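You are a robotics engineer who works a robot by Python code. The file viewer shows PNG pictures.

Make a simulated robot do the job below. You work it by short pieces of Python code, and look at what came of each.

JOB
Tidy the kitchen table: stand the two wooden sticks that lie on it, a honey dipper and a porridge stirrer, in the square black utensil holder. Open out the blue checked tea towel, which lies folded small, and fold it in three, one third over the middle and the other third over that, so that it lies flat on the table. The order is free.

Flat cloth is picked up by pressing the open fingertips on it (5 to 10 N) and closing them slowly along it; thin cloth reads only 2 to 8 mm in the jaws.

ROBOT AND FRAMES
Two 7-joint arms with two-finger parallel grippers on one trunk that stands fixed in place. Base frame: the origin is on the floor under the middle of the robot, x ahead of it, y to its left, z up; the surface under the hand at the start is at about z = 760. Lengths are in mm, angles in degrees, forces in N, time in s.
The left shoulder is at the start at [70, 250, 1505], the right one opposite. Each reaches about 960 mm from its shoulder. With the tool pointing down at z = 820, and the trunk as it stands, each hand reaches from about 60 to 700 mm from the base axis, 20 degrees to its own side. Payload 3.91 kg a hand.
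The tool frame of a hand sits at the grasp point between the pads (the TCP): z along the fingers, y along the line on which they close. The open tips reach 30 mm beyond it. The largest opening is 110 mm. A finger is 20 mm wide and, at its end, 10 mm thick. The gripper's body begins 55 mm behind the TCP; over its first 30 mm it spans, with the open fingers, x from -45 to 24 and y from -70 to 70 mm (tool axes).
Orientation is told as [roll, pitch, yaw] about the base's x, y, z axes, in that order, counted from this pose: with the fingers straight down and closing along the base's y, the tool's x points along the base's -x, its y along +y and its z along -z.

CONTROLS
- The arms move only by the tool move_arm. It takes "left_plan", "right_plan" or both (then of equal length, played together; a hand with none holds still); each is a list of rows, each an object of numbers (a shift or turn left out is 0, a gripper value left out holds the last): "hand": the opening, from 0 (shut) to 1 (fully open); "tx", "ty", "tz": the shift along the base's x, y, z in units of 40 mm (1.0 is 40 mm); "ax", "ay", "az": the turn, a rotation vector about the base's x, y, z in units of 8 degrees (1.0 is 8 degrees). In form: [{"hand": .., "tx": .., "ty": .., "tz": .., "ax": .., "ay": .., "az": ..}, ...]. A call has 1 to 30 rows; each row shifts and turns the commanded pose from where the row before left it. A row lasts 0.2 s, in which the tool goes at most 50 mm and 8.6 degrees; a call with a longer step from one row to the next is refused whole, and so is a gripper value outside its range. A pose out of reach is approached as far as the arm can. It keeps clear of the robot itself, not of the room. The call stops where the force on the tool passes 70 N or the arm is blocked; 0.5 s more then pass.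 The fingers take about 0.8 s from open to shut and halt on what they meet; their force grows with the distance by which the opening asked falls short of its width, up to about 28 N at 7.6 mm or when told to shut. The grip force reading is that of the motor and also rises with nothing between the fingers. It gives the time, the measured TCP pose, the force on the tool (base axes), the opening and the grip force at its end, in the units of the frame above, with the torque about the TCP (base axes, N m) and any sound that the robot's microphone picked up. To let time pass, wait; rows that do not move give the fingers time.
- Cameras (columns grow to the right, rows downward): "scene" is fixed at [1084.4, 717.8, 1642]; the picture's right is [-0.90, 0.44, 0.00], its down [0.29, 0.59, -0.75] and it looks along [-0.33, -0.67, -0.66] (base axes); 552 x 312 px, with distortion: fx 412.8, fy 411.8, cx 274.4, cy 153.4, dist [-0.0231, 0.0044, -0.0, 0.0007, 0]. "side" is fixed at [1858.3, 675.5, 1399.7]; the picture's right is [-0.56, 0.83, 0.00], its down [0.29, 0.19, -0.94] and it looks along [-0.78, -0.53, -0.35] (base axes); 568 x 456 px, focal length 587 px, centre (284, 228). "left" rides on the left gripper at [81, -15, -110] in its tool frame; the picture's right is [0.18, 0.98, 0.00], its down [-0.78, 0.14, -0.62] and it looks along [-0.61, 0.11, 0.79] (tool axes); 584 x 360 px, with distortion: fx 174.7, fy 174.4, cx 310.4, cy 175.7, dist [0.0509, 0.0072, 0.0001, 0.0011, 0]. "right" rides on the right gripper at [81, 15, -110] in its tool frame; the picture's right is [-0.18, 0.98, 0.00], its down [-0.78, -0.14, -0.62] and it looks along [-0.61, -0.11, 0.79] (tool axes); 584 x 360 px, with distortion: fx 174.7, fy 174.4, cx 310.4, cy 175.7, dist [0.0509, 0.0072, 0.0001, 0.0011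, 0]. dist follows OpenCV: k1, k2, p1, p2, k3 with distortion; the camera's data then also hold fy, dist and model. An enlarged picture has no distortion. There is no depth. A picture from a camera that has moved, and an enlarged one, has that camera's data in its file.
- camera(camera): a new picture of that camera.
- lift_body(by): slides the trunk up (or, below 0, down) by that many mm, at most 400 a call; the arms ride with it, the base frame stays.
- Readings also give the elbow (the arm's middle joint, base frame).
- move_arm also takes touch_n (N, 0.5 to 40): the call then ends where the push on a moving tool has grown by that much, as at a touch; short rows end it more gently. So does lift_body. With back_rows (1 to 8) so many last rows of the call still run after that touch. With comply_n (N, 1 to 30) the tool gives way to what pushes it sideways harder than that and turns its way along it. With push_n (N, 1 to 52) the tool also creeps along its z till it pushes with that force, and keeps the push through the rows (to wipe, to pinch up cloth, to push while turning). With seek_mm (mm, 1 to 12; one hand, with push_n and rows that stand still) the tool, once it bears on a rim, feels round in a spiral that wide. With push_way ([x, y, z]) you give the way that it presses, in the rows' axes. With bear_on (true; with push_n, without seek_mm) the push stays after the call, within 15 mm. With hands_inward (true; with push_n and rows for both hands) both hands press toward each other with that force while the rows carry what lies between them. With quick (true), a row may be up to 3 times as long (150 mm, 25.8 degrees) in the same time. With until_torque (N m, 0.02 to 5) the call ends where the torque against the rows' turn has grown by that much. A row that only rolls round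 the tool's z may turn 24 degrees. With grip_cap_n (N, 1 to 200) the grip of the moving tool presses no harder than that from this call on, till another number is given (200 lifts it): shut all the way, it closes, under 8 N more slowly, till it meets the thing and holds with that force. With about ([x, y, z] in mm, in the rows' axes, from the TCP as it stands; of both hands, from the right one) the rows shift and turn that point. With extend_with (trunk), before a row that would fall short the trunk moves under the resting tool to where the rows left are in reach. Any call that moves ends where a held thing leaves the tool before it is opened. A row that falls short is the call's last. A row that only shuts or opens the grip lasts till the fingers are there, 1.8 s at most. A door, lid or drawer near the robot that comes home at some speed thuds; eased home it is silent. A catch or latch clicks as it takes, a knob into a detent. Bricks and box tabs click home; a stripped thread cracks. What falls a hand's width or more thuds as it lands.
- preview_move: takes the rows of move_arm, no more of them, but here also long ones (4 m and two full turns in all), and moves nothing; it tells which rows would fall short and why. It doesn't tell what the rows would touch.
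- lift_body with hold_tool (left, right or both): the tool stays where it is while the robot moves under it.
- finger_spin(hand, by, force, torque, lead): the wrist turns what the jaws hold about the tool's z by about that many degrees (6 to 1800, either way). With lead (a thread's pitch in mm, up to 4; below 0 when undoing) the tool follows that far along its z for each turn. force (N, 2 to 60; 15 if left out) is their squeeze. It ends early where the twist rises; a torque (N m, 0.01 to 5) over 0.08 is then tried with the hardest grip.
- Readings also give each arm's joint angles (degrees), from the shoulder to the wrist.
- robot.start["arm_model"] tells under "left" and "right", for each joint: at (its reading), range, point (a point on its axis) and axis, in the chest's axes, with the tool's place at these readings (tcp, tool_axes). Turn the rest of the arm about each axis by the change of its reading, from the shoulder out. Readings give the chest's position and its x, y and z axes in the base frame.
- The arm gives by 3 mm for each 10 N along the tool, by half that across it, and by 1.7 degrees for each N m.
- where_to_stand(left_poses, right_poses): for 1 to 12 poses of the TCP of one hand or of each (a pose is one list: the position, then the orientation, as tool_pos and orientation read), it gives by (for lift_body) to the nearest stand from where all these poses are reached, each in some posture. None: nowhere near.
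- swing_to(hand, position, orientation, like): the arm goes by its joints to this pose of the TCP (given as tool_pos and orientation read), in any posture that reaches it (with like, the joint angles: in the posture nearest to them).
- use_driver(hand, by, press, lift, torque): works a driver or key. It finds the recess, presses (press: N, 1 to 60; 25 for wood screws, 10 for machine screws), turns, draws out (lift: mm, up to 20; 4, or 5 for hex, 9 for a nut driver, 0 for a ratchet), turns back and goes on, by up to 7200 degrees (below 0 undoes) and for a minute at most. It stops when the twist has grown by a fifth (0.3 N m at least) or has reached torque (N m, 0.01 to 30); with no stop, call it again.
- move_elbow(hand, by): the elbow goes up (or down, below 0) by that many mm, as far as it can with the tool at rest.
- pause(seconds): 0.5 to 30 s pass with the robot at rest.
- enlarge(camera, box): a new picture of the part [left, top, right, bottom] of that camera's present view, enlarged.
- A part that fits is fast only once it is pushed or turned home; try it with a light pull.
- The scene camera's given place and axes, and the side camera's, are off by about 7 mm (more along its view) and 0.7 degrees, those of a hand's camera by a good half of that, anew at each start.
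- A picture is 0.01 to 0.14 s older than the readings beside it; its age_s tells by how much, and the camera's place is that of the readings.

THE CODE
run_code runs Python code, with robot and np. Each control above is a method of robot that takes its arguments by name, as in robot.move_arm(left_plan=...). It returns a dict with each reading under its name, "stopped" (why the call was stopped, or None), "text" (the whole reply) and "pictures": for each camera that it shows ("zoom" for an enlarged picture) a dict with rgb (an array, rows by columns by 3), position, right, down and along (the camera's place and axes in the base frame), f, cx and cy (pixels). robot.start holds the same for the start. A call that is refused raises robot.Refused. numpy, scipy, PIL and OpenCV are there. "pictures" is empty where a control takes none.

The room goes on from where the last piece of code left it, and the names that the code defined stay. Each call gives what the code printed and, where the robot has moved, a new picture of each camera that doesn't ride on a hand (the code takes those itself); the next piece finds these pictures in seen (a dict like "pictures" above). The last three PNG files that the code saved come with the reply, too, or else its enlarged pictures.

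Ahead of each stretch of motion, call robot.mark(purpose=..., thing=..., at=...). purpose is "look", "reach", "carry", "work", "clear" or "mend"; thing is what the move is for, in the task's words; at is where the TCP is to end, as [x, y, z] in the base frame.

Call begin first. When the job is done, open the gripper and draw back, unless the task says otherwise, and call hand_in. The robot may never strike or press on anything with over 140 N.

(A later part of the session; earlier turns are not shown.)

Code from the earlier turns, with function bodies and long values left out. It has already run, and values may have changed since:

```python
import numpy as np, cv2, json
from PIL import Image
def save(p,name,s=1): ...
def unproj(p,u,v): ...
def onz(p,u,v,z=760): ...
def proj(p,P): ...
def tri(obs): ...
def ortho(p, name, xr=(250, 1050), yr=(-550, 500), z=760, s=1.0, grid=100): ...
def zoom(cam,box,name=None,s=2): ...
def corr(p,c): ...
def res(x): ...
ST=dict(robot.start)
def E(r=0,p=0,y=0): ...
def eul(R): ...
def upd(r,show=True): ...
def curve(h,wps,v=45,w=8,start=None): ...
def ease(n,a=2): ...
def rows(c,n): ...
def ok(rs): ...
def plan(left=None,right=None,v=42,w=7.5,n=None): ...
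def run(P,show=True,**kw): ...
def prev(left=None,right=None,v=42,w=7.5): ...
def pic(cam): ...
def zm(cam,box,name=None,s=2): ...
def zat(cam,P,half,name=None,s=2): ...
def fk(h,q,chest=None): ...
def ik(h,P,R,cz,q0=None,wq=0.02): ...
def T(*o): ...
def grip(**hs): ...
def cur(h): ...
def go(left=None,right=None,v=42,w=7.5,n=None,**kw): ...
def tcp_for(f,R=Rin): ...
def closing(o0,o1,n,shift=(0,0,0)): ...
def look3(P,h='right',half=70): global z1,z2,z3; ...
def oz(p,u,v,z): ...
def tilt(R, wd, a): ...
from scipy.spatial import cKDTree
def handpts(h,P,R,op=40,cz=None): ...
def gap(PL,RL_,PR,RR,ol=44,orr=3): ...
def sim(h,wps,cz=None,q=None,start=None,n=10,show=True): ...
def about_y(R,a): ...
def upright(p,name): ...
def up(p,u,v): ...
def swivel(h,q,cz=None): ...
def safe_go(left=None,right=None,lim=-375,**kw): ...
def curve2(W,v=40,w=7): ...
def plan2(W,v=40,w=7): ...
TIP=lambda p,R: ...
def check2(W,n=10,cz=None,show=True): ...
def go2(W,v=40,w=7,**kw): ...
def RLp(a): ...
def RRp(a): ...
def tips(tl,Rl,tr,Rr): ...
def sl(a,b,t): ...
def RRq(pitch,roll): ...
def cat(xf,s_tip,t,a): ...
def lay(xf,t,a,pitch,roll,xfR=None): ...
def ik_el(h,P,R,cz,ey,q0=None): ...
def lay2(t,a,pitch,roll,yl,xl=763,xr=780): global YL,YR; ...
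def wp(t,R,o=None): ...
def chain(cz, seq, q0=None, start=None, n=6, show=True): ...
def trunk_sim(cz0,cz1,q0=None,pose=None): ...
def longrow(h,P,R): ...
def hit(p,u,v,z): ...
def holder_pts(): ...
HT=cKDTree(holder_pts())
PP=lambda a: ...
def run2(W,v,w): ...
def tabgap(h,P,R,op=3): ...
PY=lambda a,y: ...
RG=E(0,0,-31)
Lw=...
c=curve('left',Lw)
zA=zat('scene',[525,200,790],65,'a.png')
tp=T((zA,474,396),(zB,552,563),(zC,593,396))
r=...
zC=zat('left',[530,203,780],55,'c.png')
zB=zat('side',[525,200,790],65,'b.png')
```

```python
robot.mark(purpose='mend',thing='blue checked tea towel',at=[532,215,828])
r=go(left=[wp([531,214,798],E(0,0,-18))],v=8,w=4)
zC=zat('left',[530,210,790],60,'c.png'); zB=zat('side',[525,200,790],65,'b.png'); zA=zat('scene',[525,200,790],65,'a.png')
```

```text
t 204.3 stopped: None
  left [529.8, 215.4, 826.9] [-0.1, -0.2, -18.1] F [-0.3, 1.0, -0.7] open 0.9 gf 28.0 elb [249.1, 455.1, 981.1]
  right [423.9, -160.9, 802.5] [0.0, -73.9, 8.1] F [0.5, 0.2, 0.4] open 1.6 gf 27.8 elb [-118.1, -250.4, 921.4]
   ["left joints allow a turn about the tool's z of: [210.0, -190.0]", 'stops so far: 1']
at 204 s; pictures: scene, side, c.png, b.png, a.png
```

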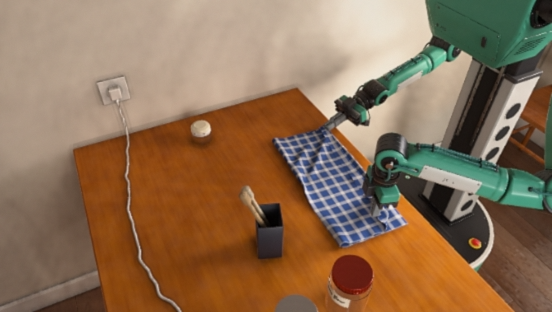

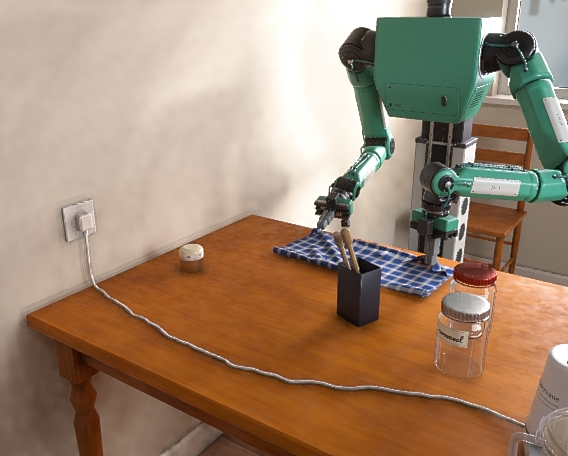

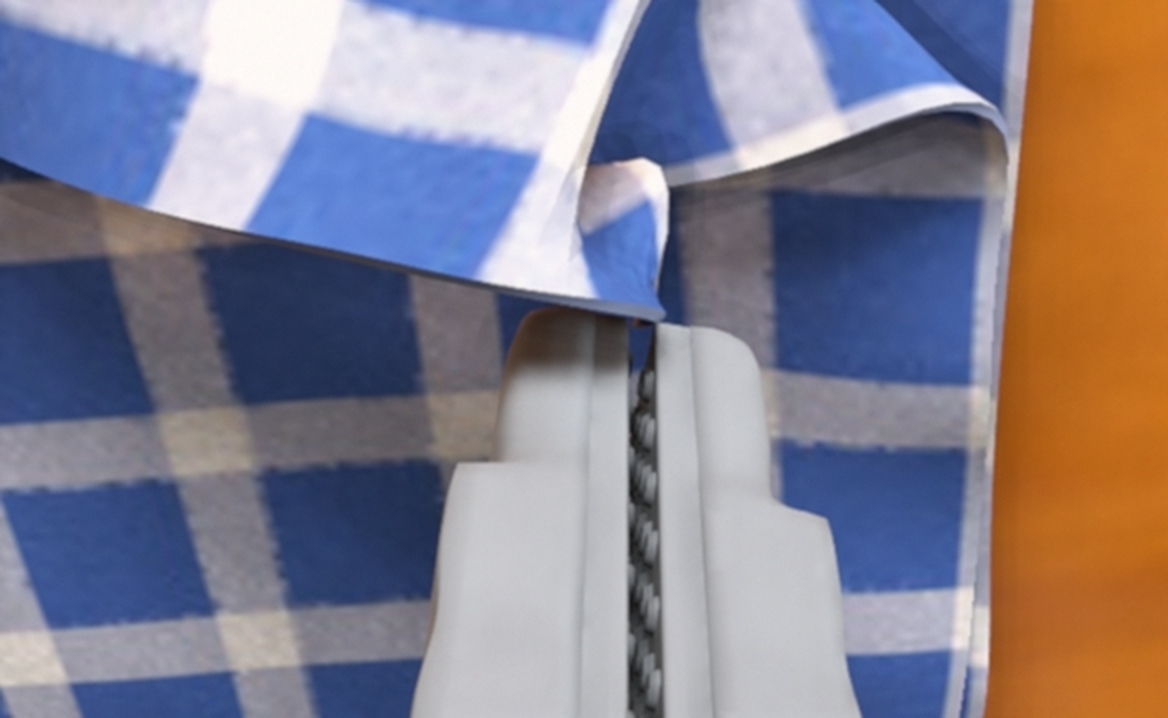

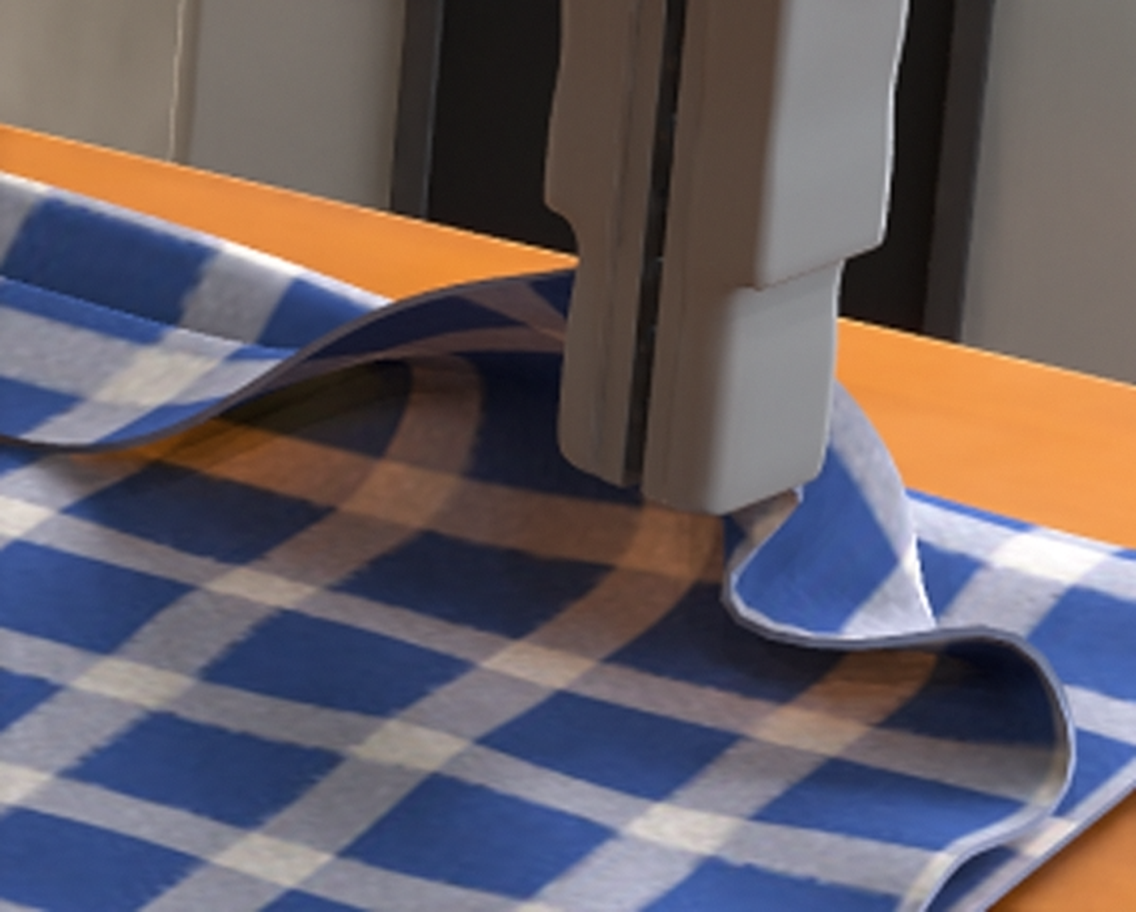

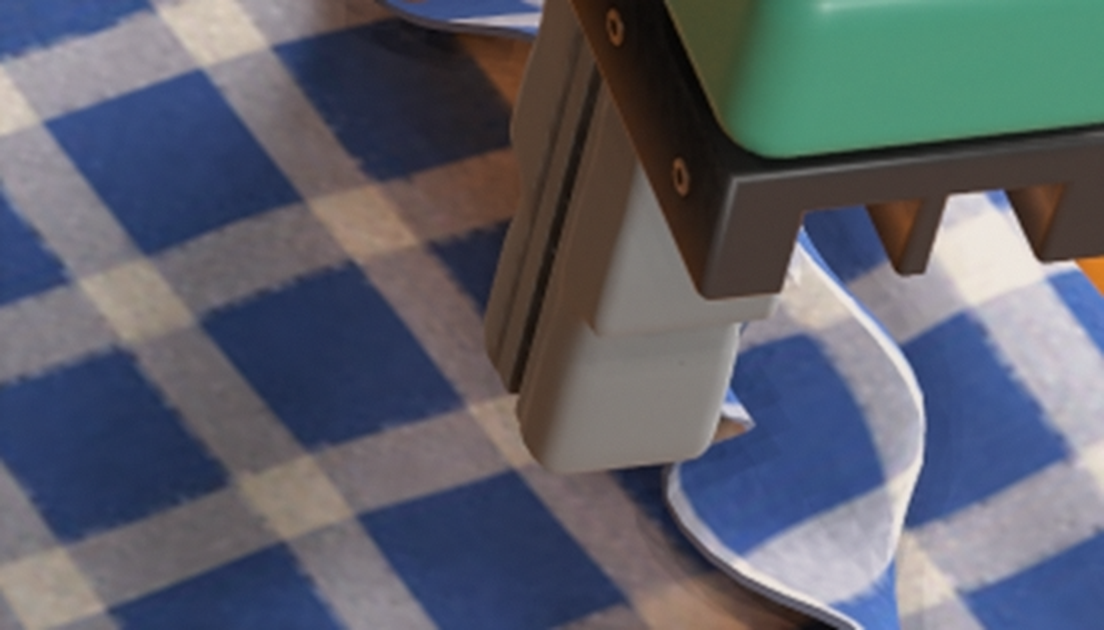

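```python
W=[tips([535,236,828],E(0,0,12),[468,-158,822],PY(72,8)),
   tips([560,249,876],E(0,0,45),[520,-162,878],PY(66,7)),
   tips([605,255,915],E(0,-5,0)*E(0,0,72),[588,-166,930],PY(62,6))]
cs=curve2(W)
g=[min(tabgap(h,*cs[h]['f'](t)[:2]) for t in np.linspace(0,cs[h]['S'],40)) for h in cs]; print(g)
if check2(W,n=5) and min(g)>=12:
    robot.mark(purpose='mend',thing='blue checked tea towel',at=list(W[-1][0].round()))
    r=run2(W,v=16,w=6)
    zat('side',[600,30,840],310,'a.png'); zS=zm('scene',[215,100,440,270],'b.png'); zat('left',TIP(*cur('left')[:2]),70,'c.png')
```

```text
[106, 38]
[533. 229. 815.] [ 459. -157.  809.] span 393 elbR [-111. -253.  918.] qL [  28   32  -40  101   42 -101   40] qR [-30   1 -11 115 -13 -13   9]
[537. 239. 836.] [ 474. -158.  830.] span 403 elbR [ -96. -259.  911.] qL [  27   31  -34  102   41 -106   55] qR [-27   2 -11 119 -12 -21   9]
[551. 246. 863.] [ 503. -161.  862.] span 410 elbR [ -58. -262.  896.] qL [  28   28  -29  101   39 -111   70] qR [-21   2 -12 122 -10 -33   8]
[572. 251. 889.] [ 540. -163.  895.] span 416 elbR [  -4. -259.  882.] qL [  31   28  -29  100   41 -112   87] qR [-14   2 -12 123  -7 -46   7]
[605. 255. 915.] [ 588. -166.  930.] span 422 elbR [  66. -253.  875.] qL [  34   26  -26   98   37 -112  101] qR [ -3   1 -11 122  -5 -57   6]
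min elbow y -262.0 ik err 0 | every row is in reach
t 208.3 stopped: None
  left [603.3, 256.7, 945.9] [-4.8, -2.1, 72.1] F [0.4, -0.7, 0.2] open 0.9 gf 28.3 elb [297.5, 463.7, 1032.6]
  right [560.7, -169.2, 942.9] [-0.3, -62.5, 6.3] F [1.0, 1.4, -0.8] open 1.6 gf 28.1 elb [59.8, -257.7, 877.0]
   ["left joints allow a turn about the tool's z of: [290.0, -70.0]", "right joints allow a turn about the tool's z of: [20.0, -300.0]", 'stops so far: 1']
at 209 s; pictures: scene, side, a.png, b.png, c.png
```

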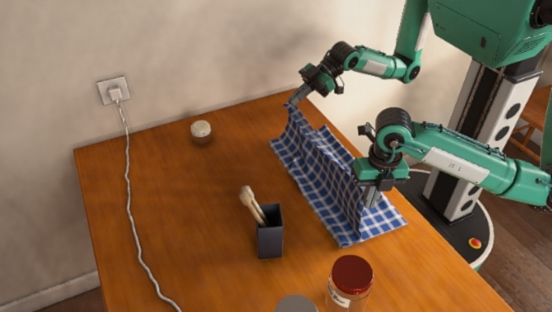

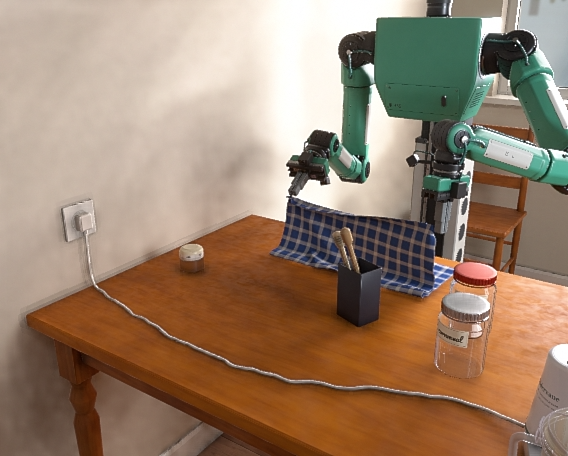

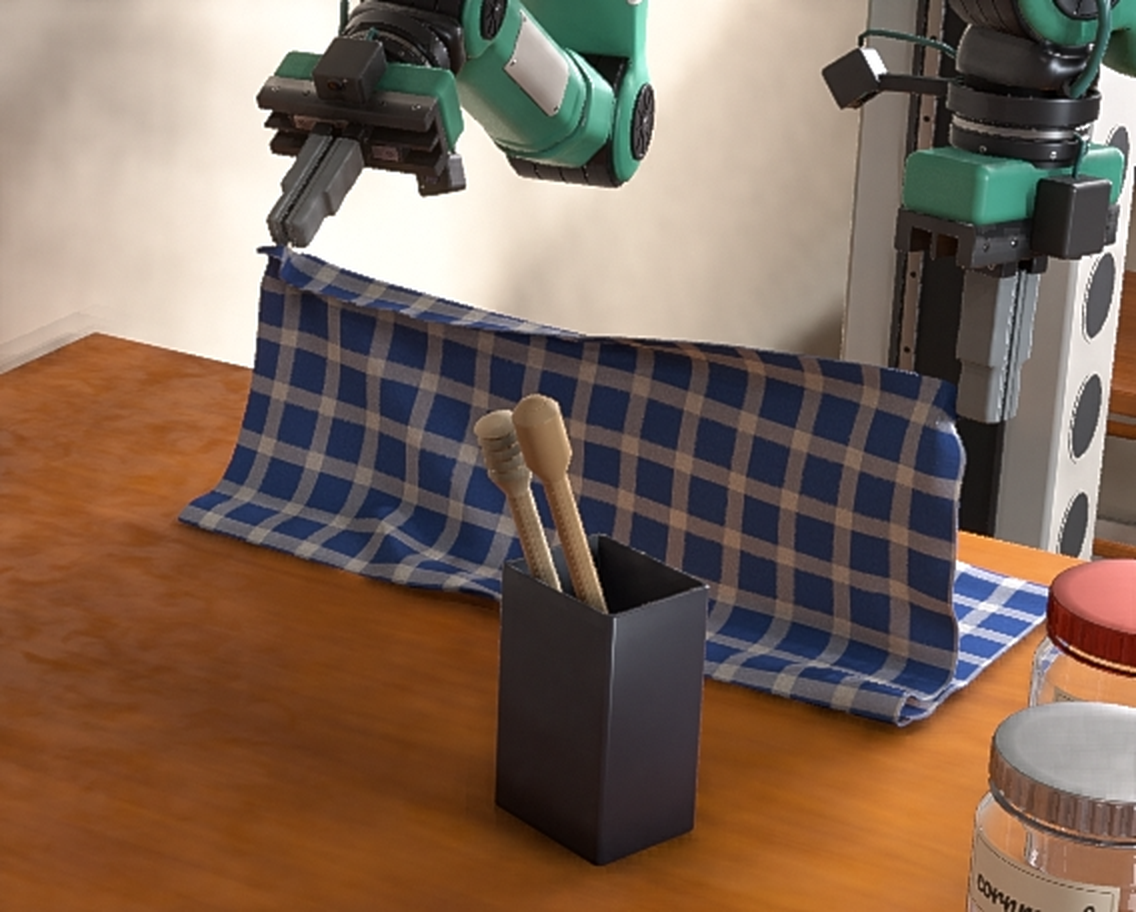

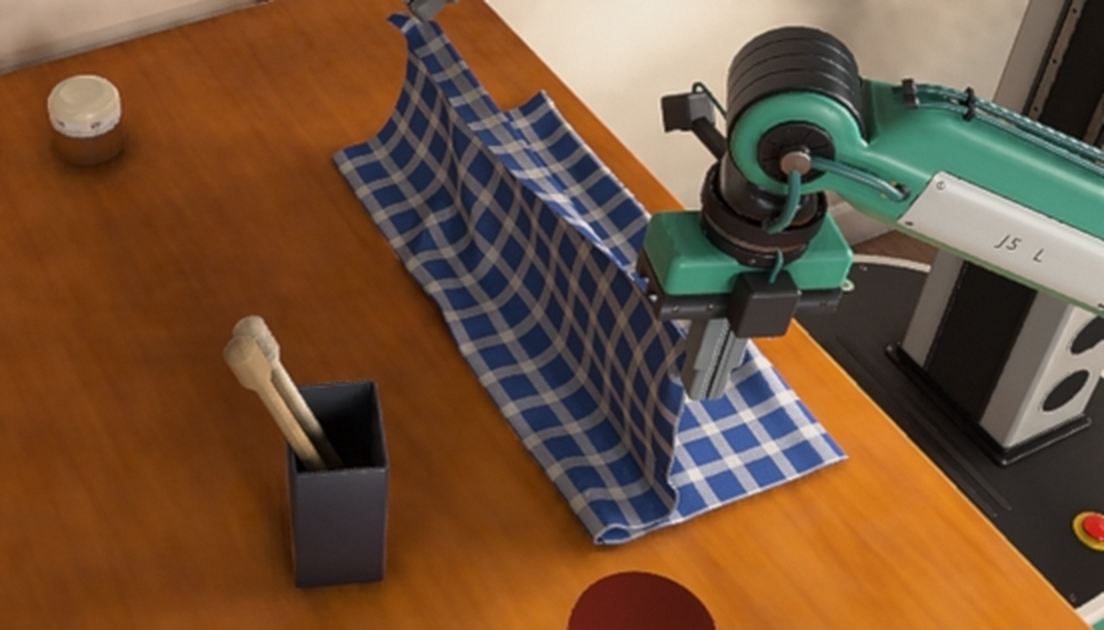

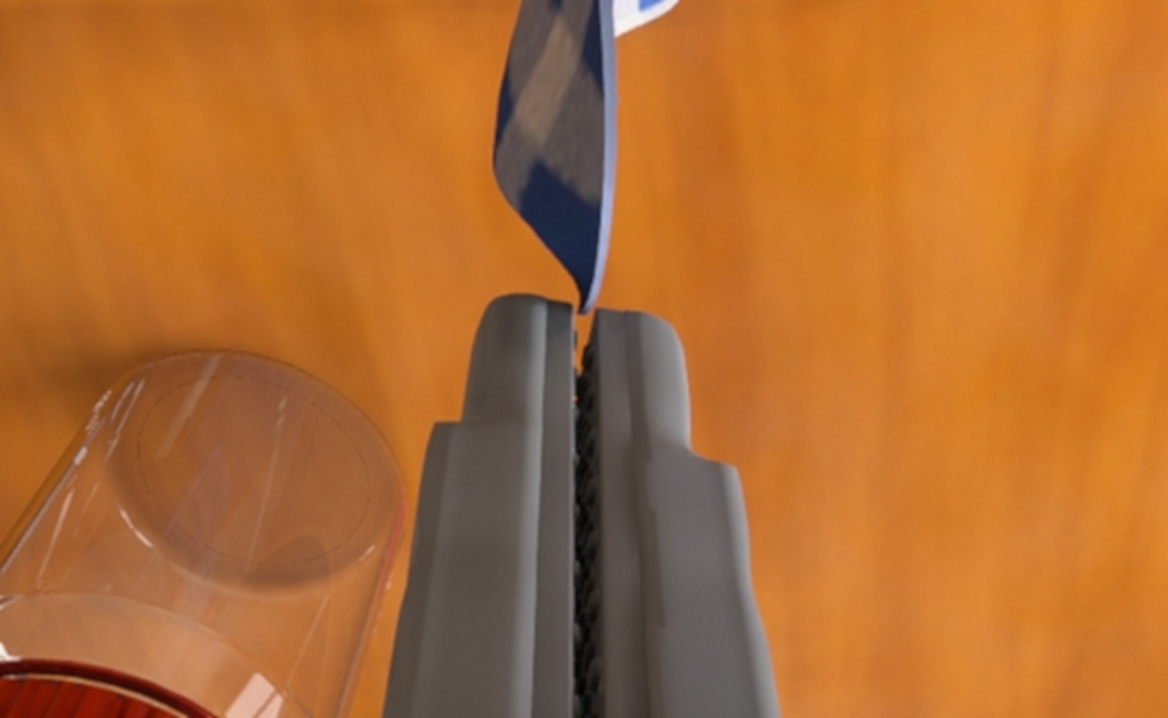

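```python
LY=lambda a,y=75:E(0,-a,0)*E(0,0,y)
W=[tips([690,258,938],LY(14),[668,-162.5,958],PY(58,5)),
   tips([783,258,924],LY(20),[752,-161.5,944],PY(55,4)),
   tips([745,259,915],LY(23),[725,-161.5,933],PY(56,4)),
   tips([655,261,915],LY(27),[640,-159.5,920],PY(58,5)),
   tips([580,264,863],LY(32),[574,-157,863],PY(59,6))]
cs=curve2(W)
print(min(round(HT.query(handpts('left',*cs['left']['f'](t)[:2],2))[0].min()) for t in np.linspace(0,cs['left']['S'],30)))
heads=np.array([[850,120,950],[850,160,985],[880,140,985],[850,140,985]])
print(min(round(cKDTree(handpts('left',*cs['left']['f'](t)[:2],2)).query(heads)[0].min()) for t in np.linspace(0,cs['left']['S'],30)))
W2=W+[tips([530,266,813],LY(38),[533,-155,822],PY(61,7)),tips([495,267.5,784],LY(42),[506,-153.5,796],PY(67,8)),tips([464,268,771],LY(45),[490,-152,785],PY(72,8))]
print(check2(W2,n=14))
cs=curve2(W2); print([min(tabgap(h,*cs[h]['f'](t)[:2]) for t in np.linspace(0,cs[h]['S'],80)) for h in cs])
```

```text
59
79
[644. 257. 931.] [ 625. -164.  949.] span 422 elbR [ 119. -247.  878.] qL [  43   33  -39   94   46 -102  109] qR [  4   0 -11 118  -5 -63   6]
[684. 258. 938.] [ 662. -163.  958.] span 422 elbR [ 163. -241.  886.] qL [ 46  31 -39  89  43 -98 108] qR [ 11  -1 -10 113  -4 -66   6]
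[732. 258. 935.] [ 706. -162.  955.] span 421 elbR [ 204. -236.  898.] qL [ 49  28 -40  80  41 -92 104] qR [ 17  -1 -10 105  -4 -66   6]
[776. 258. 927.] [ 746. -162.  948.] span 421 elbR [ 238. -234.  912.] qL [ 53  25 -41  71  39 -86 100] qR [ 22  -2  -9  97  -4 -64   6]
[766. 258. 918.] [ 740. -162.  938.] span 421 elbR [ 228. -233.  908.] qL [ 50  26 -41  75  37 -84 102] qR [ 20  -2  -9  97  -4 -63   6]
[723. 259. 915.] [ 706. -161.  930.] span 421 elbR [ 193. -234.  894.] qL [ 44  31 -40  87  36 -85 107] qR [ 15  -2 -10 103  -5 -62   6]
[683. 260. 915.] [ 667. -160.  925.] span 421 elbR [ 154. -237.  884.] qL [ 39  34 -39  97  35 -85 111] qR [  9  -1 -10 109  -5 -61   6]
[646. 261. 914.] [ 632. -159.  917.] span 421 elbR [ 116. -240.  877.] qL [ 34  38 -39 105  33 -85 114] qR [  4  -1 -11 114  -6 -60   6]
[613. 263. 894.] [ 603. -158.  893.] span 421 elbR [  77. -244.  875.] qL [ 28  41 -39 110  30 -82 117] qR [ -2   0 -12 116  -6 -56   6]
[583. 264. 865.] [ 576. -157.  865.] span 421 elbR [  40. -248.  876.] qL [ 22  43 -39 114  25 -77 121] qR [ -7   0 -12 116  -7 -51   7]
[555. 265. 839.] [ 553. -156.  843.] span 421 elbR [   9. -252.  879.] qL [ 16  45 -40 116  18 -72 124] qR [-12   1 -12 116  -8 -45   7]
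[528. 266. 811.] [ 532. -155.  821.] span 421 elbR [ -20. -255.  885.] qL [  9  46 -40 117  10 -66 128] qR [-16   1 -12 115  -9 -39   7]
[499. 267. 786.] [ 509. -154.  798.] span 421 elbR [ -54. -256.  894.] qL [  2  46 -40 118   1 -60 133] qR [-21   1 -12 113 -10 -26   8]
[464. 268. 771.] [ 490. -152.  785.] span 421 elbR [ -79. -245.  903.] qL [ -6  47 -39 120  -9 -56 138] qR [-25   0 -10 109 -12 -13   8]
min elbow y -256.0 ik err 0 | every row is in reach
True
[37, 27]
at 209 s; pictures: scene, side
```

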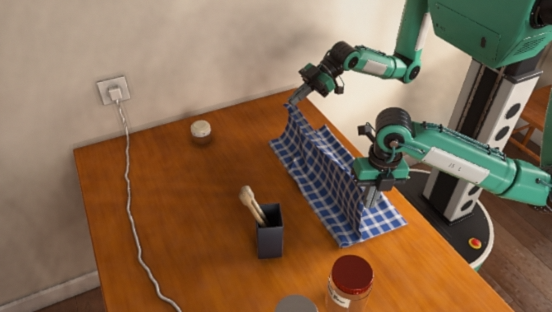

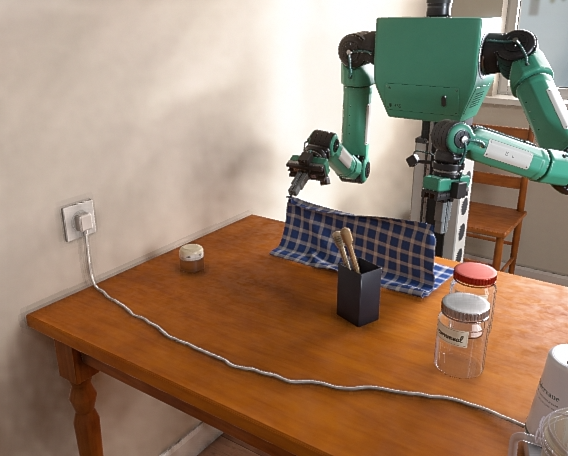

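```python
robot.mark(purpose='mend',thing='blue checked tea towel',at=list(W[1][0].round()))
r=run2(W[:2],v=18,w=4)
zat('side',[660,30,840],310,'a.png'); zS=zm('scene',[215,100,440,270],'b.png'); ortho(zS,'o1.png',xr=(380,800),yr=(-260,310),z=763,s=2,grid=50)
```

```text
t 212.1 stopped: None
  left [772.9, 260.7, 951.7] [-19.2, -5.4, 75.8] F [-0.4, 0.1, 0.3] open 0.9 gf 27.8 elb [371.9, 403.7, 1063.6]
  right [726.5, -164.2, 961.0] [-0.1, -55.5, 4.1] F [0.6, 0.0, -0.3] open 1.6 gf 27.5 elb [237.2, -232.3, 912.9]
   ["left joints allow a turn about the tool's z of: [290.0, -110.0]", "right joints allow a turn about the tool's z of: [20.0, -300.0]", 'stops so far: 1']
at 213 s; pictures: scene, side, a.png, b.png, o1.png
```

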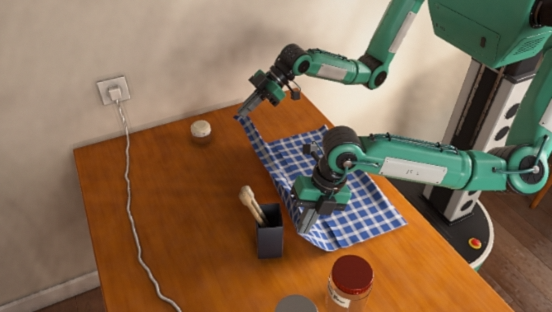

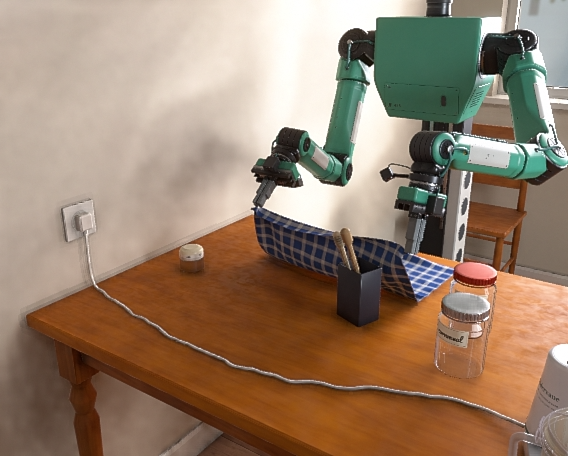

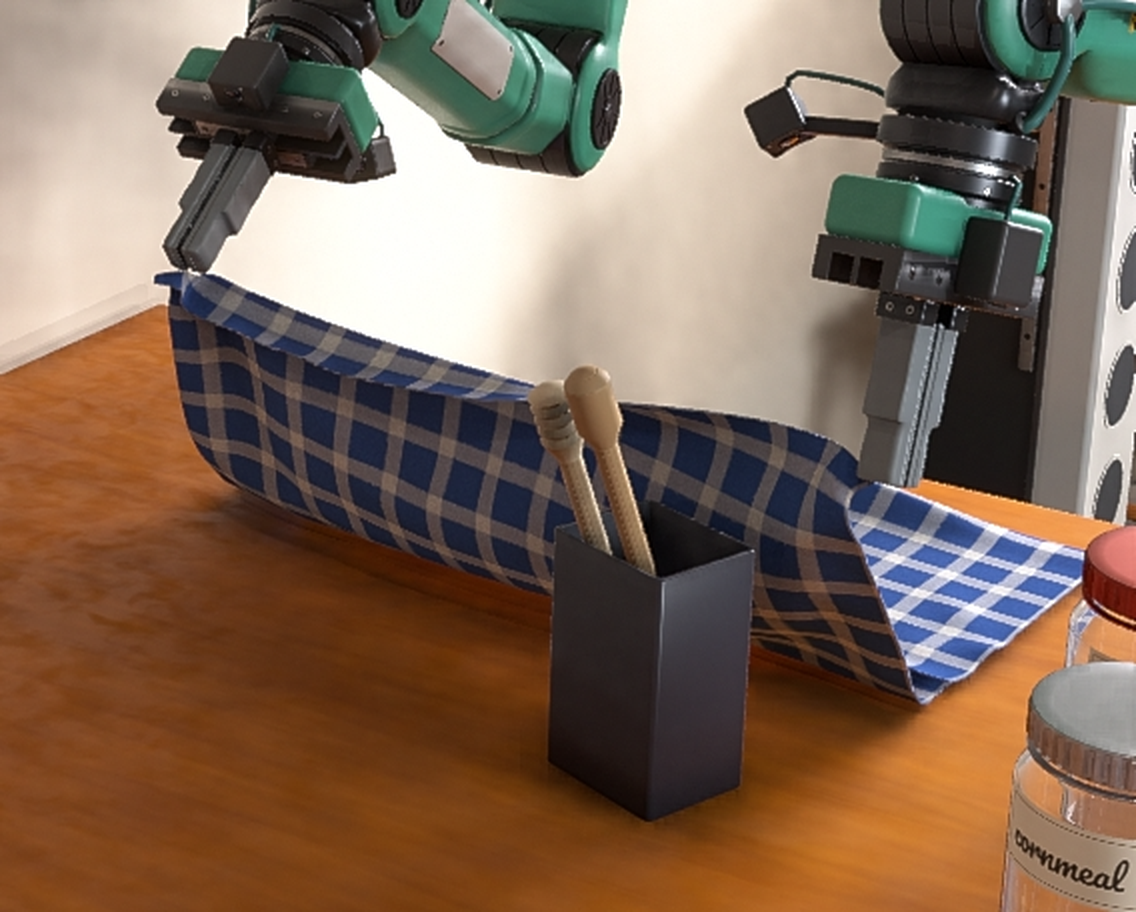

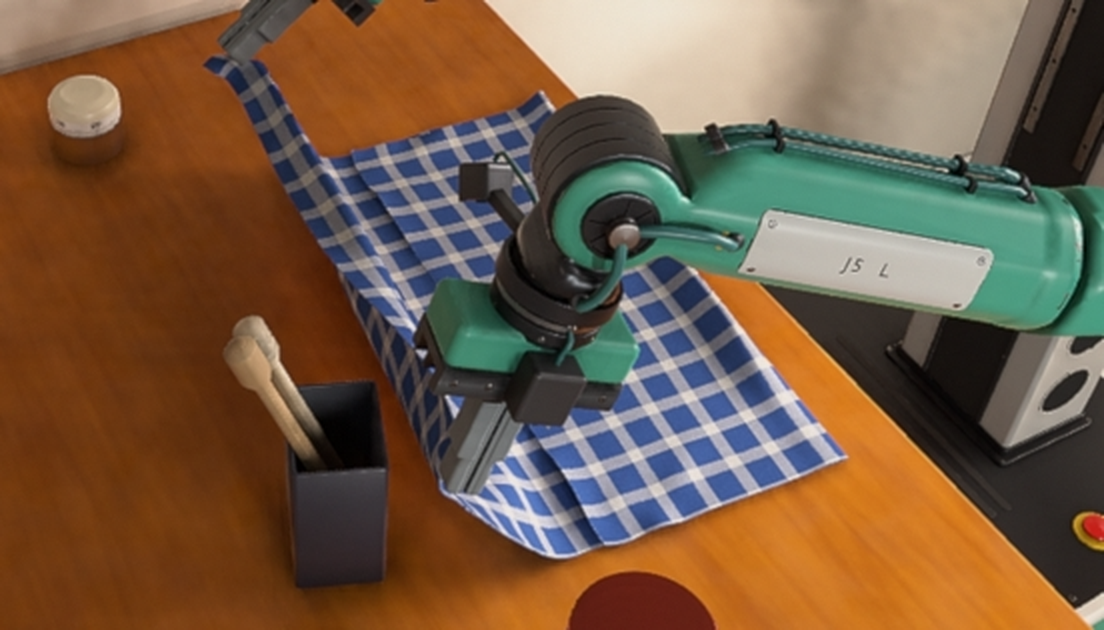

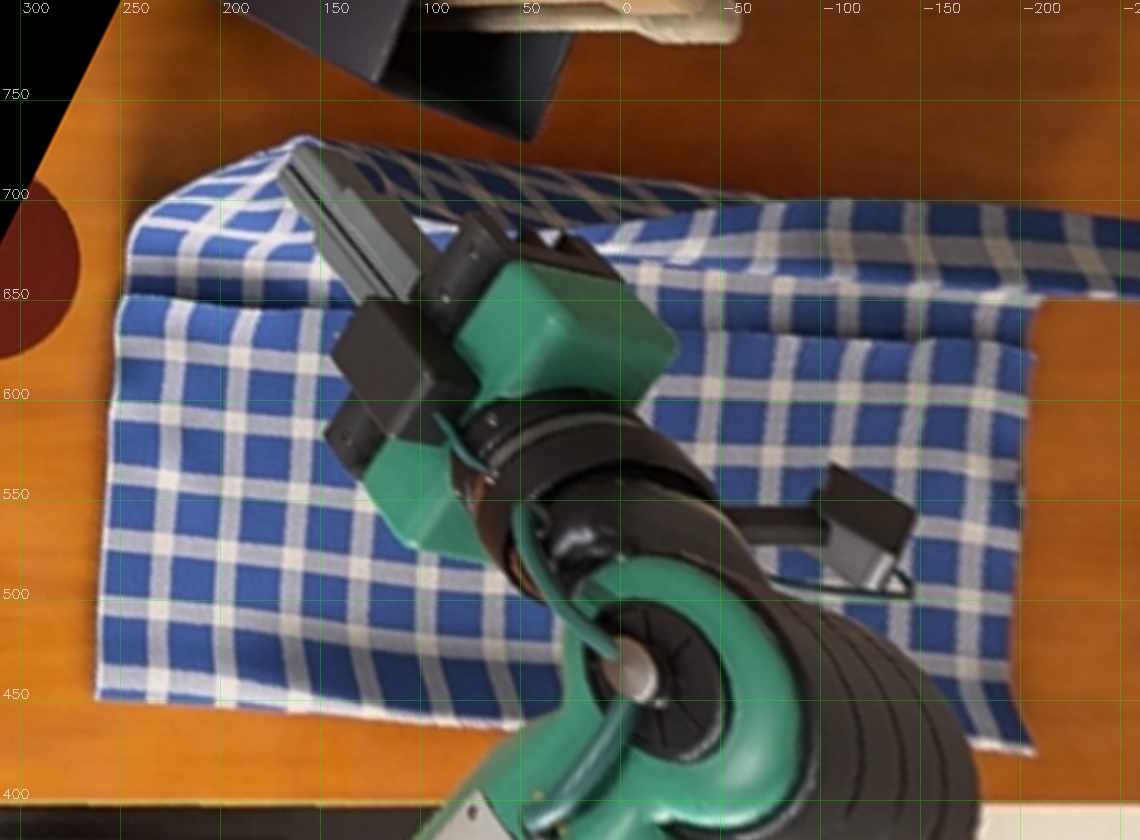

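```python
W=[tips([740,259,915],LY(23),[715,-163.5,933],PY(56,4)),
   tips([655,261,915],LY(27),[636,-162,920],PY(58,5)),
   tips([580,264,863],LY(32),[569,-159.5,863],PY(59,6))]
if check2(W,n=3):
    robot.mark(purpose='work',thing='blue checked tea towel',at=list(W[-1][0].round()))
    r=run2(W,v=16,w=4)
    zat('side',[600,30,800],310,'a.png'); zS=zm('scene',[215,100,440,270],'b.png'); ortho(zS,'o1.png',xr=(380,800),yr=(-260,310),z=763,s=2,grid=50)
```

```text
[710. 260. 915.] [ 688. -163.  929.] span 424 elbR [ 175. -238.  891.] qL [ 42  31 -39  90  35 -85 108] qR [ 12  -1 -10 106  -5 -62   6]
[639. 262. 912.] [ 621. -162.  914.] span 423 elbR [ 104. -245.  878.] qL [ 32  38 -38 106  32 -85 114] qR [  2   0 -11 115  -6 -59   6]
[580. 264. 863.] [ 569. -160.  863.] span 424 elbR [  32. -252.  878.] qL [ 20  42 -38 114  24 -77 120] qR [ -8   1 -12 117  -7 -50   7]
min elbow y -252.0 ik err 0 | every row is in reach
t 216.5 stopped: None
  left [566.1, 265.6, 888.8] [-30.9, -7.9, 77.1] F [-0.8, -0.9, 0.5] open 0.9 gf 27.9 elb [196.2, 512.9, 1002.2]
  right [542.7, -162.1, 879.7] [-0.6, -59.3, 6.6] F [-0.6, 0.2, -0.4] open 1.6 gf 28.2 elb [32.8, -254.6, 876.7]
   ["left joints allow a turn about the tool's z of: [350.0, -110.0]", "right joints allow a turn about the tool's z of: [30.0, -310.0]", 'stops so far: 1']
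at 217 s; pictures: scene, side, a.png, b.png, o1.png
```

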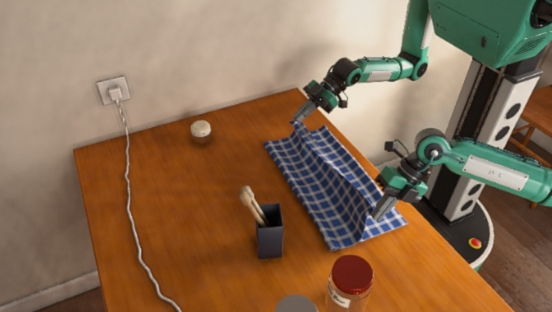

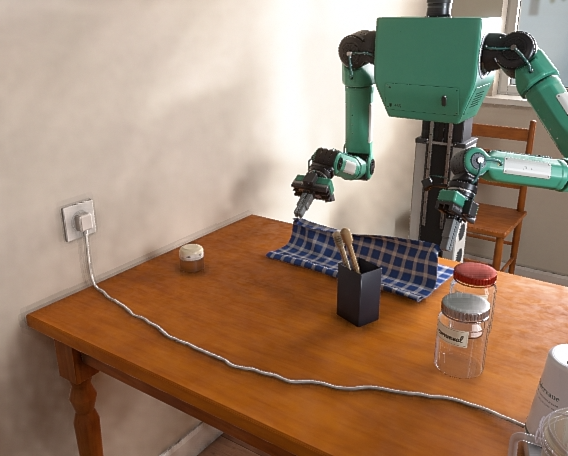

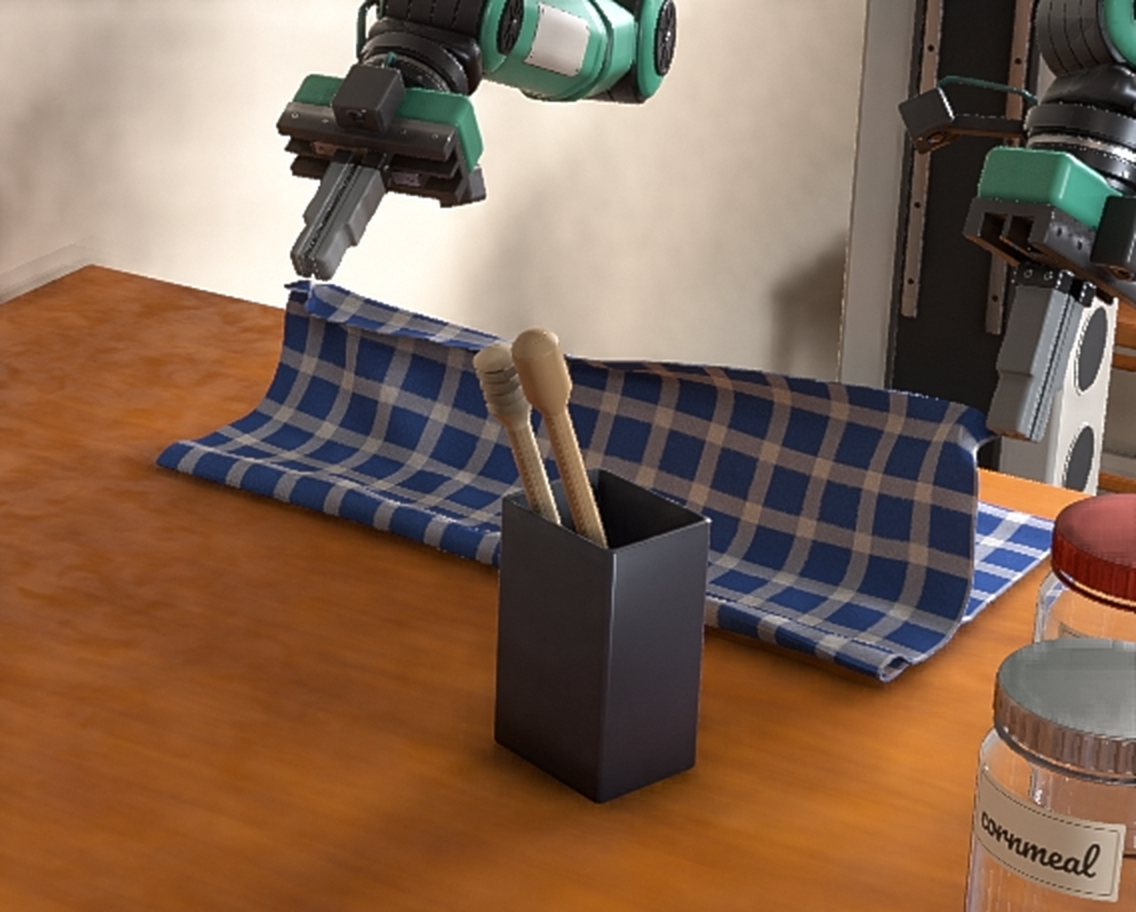

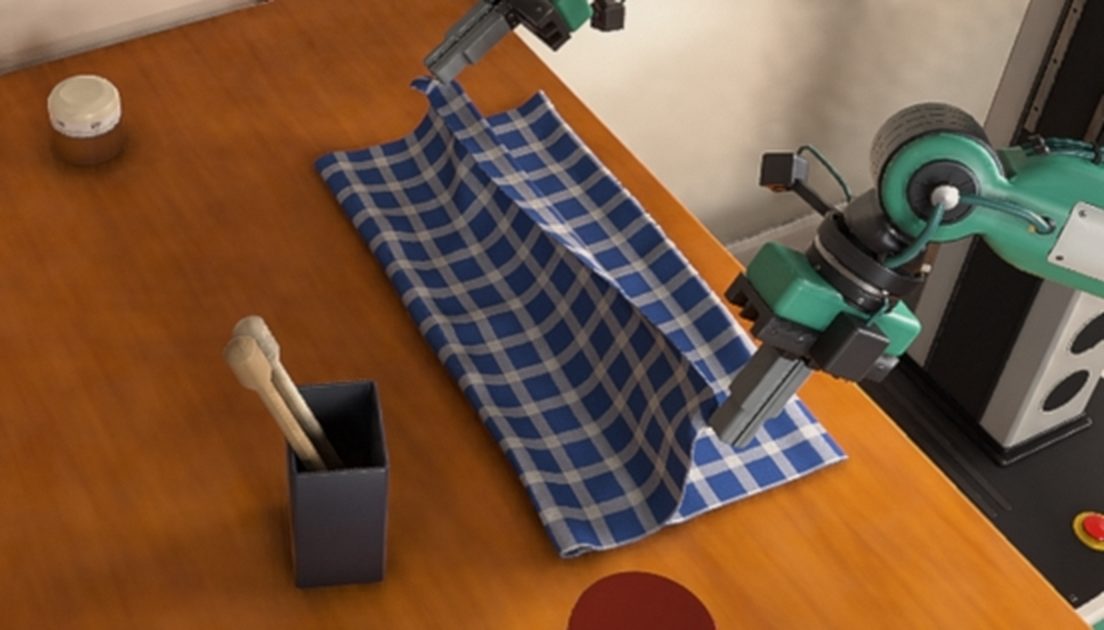

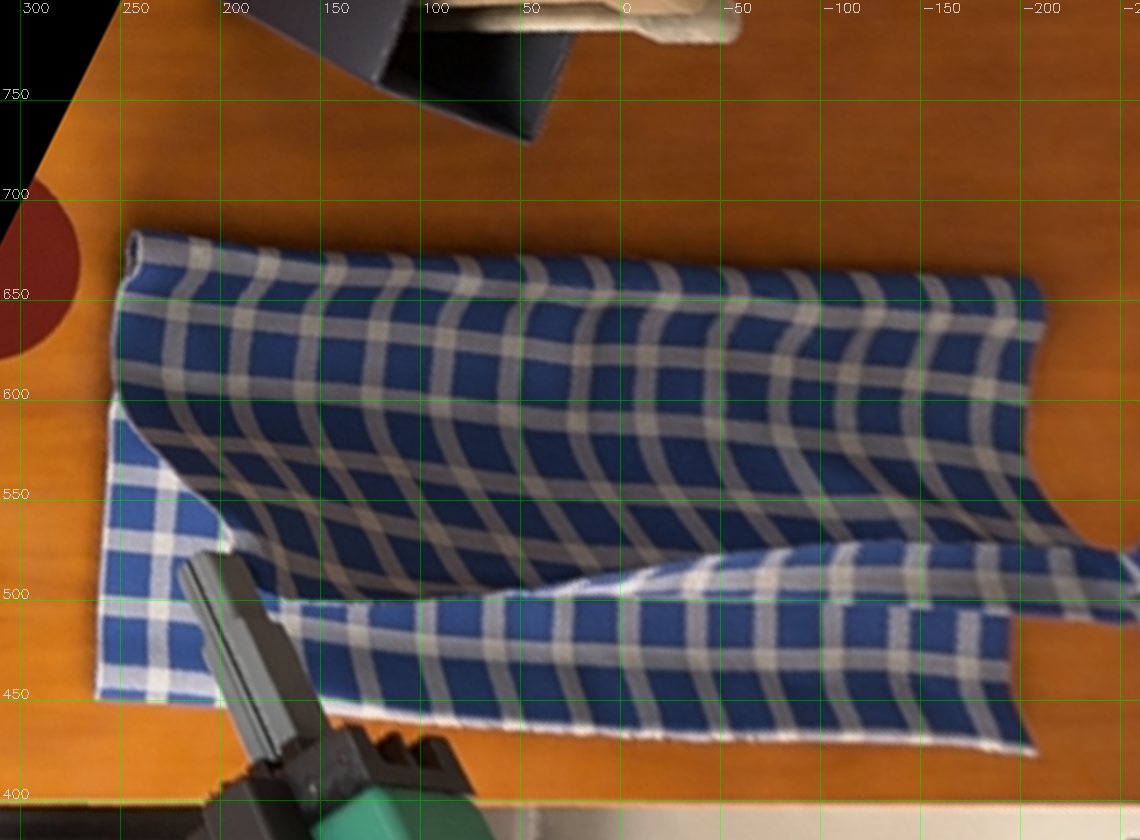

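```python
W=[tips([530,266,816],LY(38),[531,-157,823],PY(61,7)),tips([495,267.5,788],LY(42),[505,-155,798],PY(67,8)),tips([468,268,774],LY(45),[489,-153.5,787],PY(72,8))]
cs=curve2(W); g=[min(tabgap(h,*cs[h]['f'](t)[:2]) for t in np.linspace(0,cs[h]['S'],40)) for h in cs]; print(g)
if check2(W,n=3) and min(g)>12:
    robot.mark(purpose='work',thing='blue checked tea towel',at=list(W[-1][0].round()))
    r=run2(W,v=12,w=3)
    zat('side',[550,30,790],310,'a.png'); zS=zm('scene',[215,100,440,270],'b.png'); ortho(zS,'o1.png',xr=(380,720),yr=(-260,310),z=763,s=2,grid=50)
```

```text
[39, 29]
[545. 265. 830.] [ 543. -158.  835.] span 423 elbR [  -3. -258.  882.] qL [ 13  45 -40 117  15 -70 125] qR [-13   2 -12 116  -8 -43   8]
[509. 267. 798.] [ 515. -156.  807.] span 423 elbR [ -43. -261.  892.] qL [  4  46 -40 118   5 -63 131] qR [-19   2 -12 114 -10 -31   9]
[468. 268. 774.] [ 489. -153.  787.] span 422 elbR [ -80. -248.  904.] qL [ -5  46 -39 119  -9 -56 137] qR [-25   0 -11 110 -12 -14   9]
min elbow y -261.0 ik err 0 | every row is in reach
t 219.9 stopped: None
  left [448.9, 269.1, 795.6] [-44.0, -10.6, 79.4] F [0.2, 0.1, 0.3] open 0.9 gf 28.2 elb [61.1, 533.5, 988.5]
  right [460.4, -158.0, 796.4] [0.1, -72.6, 7.8] F [0.7, 0.6, 0.9] open 1.6 gf 28.2 elb [-80.9, -248.1, 903.3]
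   ["left joints allow a turn about the tool's z of: [360.0, -110.0]", "right joints allow a turn about the tool's z of: [80.0, -270.0]", 'stops so far: 1']
at 220 s; pictures: scene, side, a.png, b.png, o1.png
```

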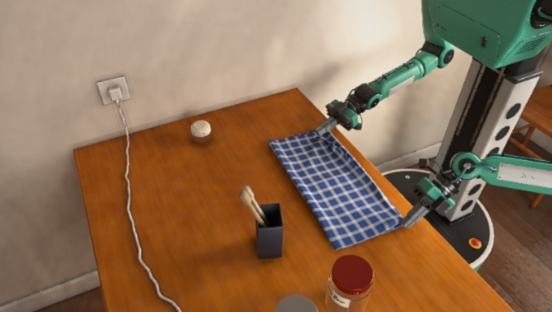

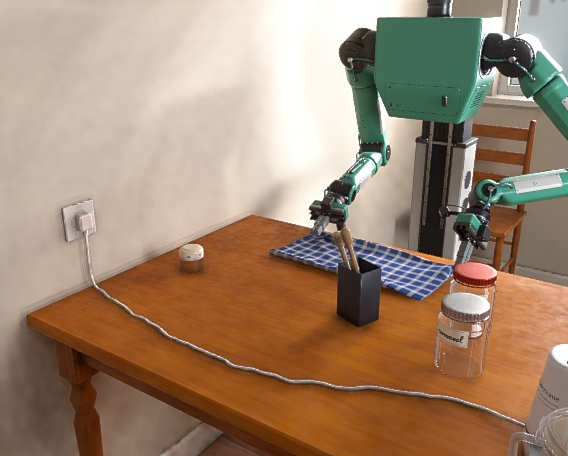

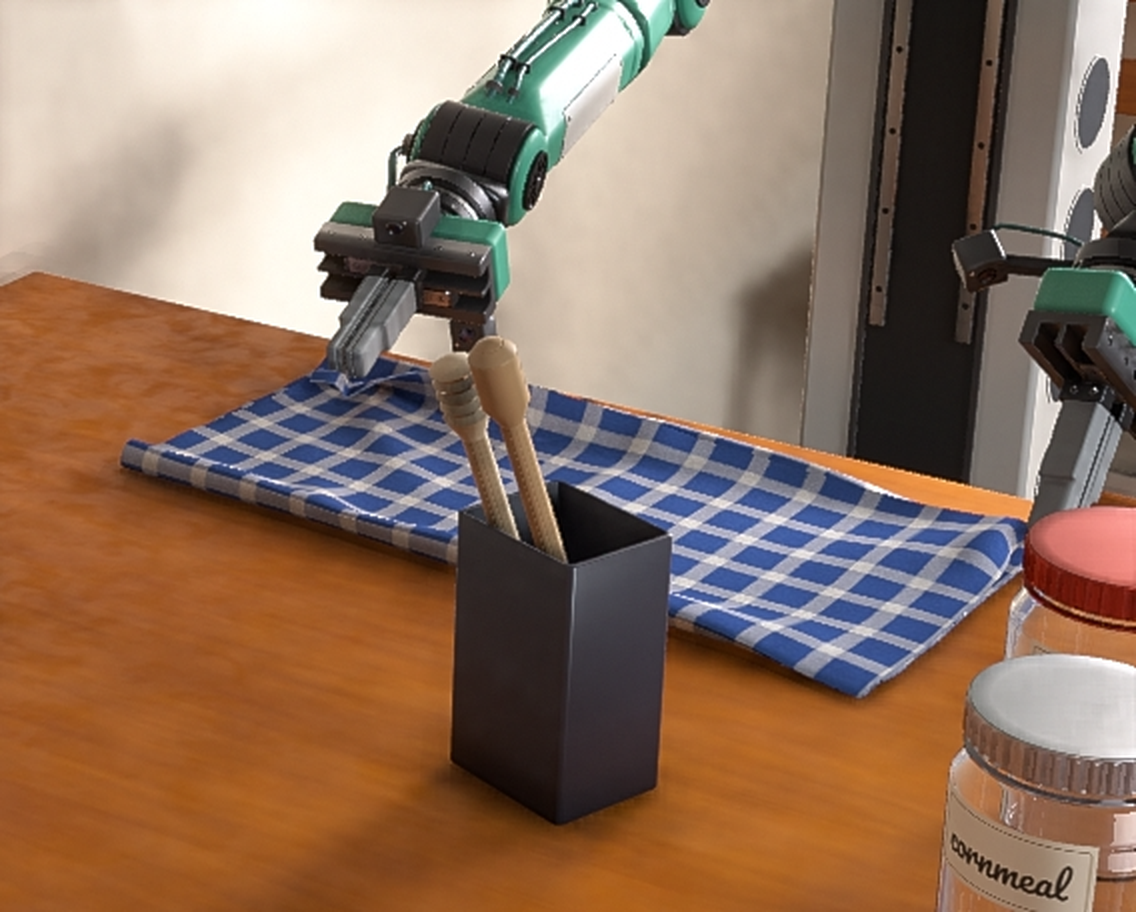

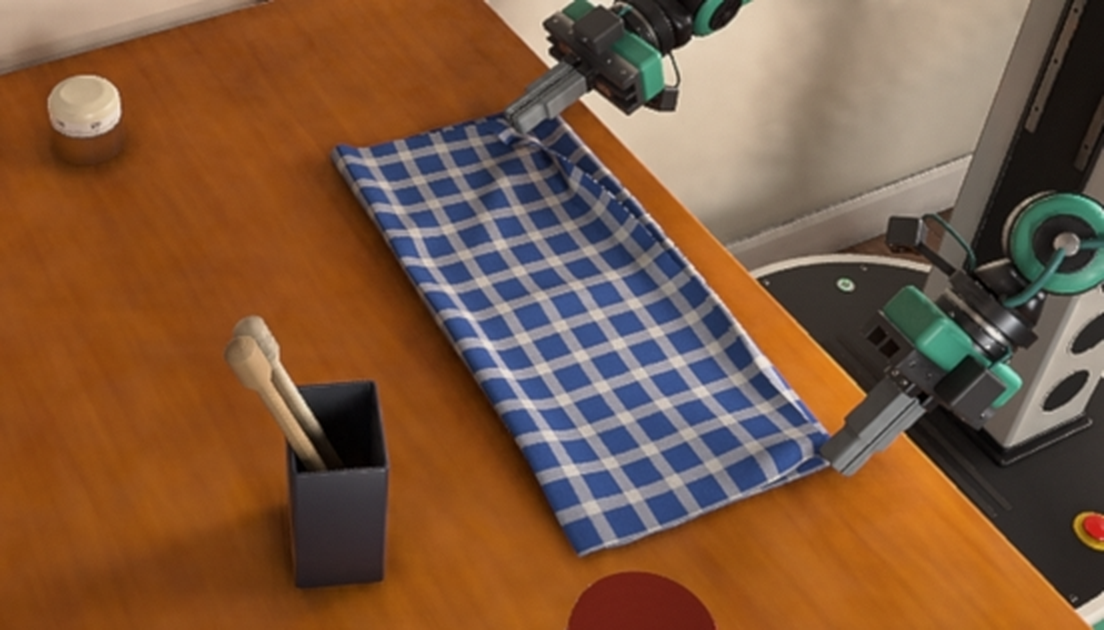

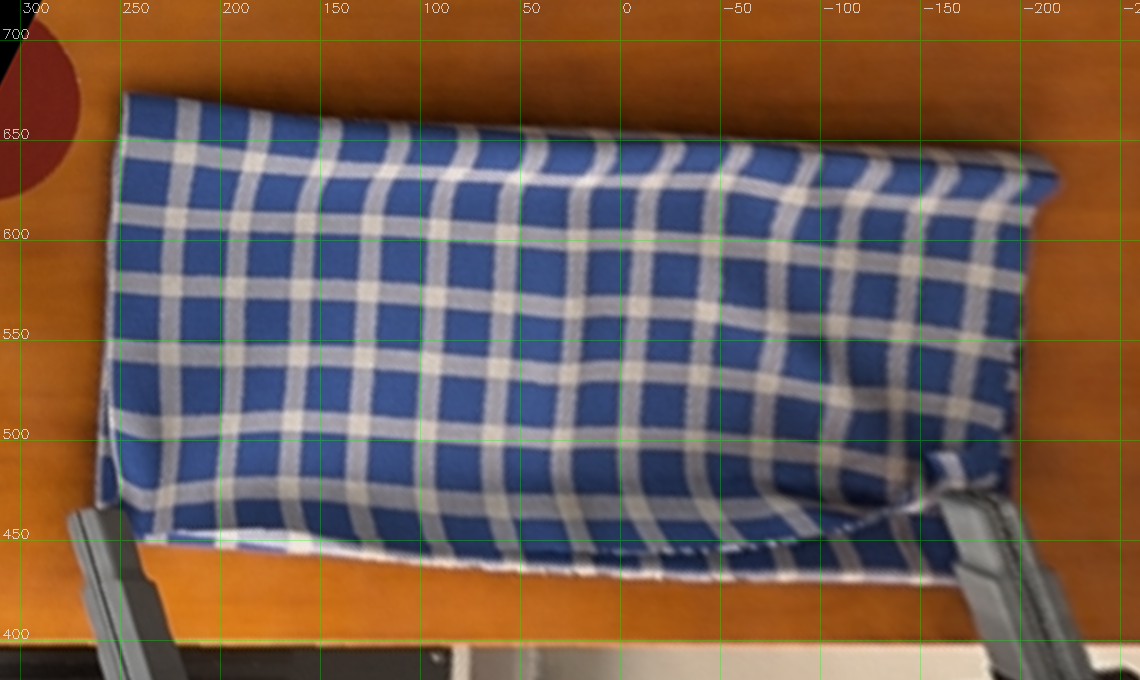

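```python
zA=zat('scene',[480,-130,775],85,'a.png'); zB=zat('side',[480,-140,775],75,'b.png')
z1=zat('scene',[470,235,770],70,None); z2=zat('left',[470,245,770],60,None)
Image.fromarray(np.hstack([cv2.resize(np.asarray(z1['rgb']).astype(np.uint8),(900,510)),cv2.resize(np.asarray(z2['rgb']).astype(np.uint8),(830,510))])).save('c.png')
```

```text
at 220 s; pictures: a.png, b.png, c.png
```

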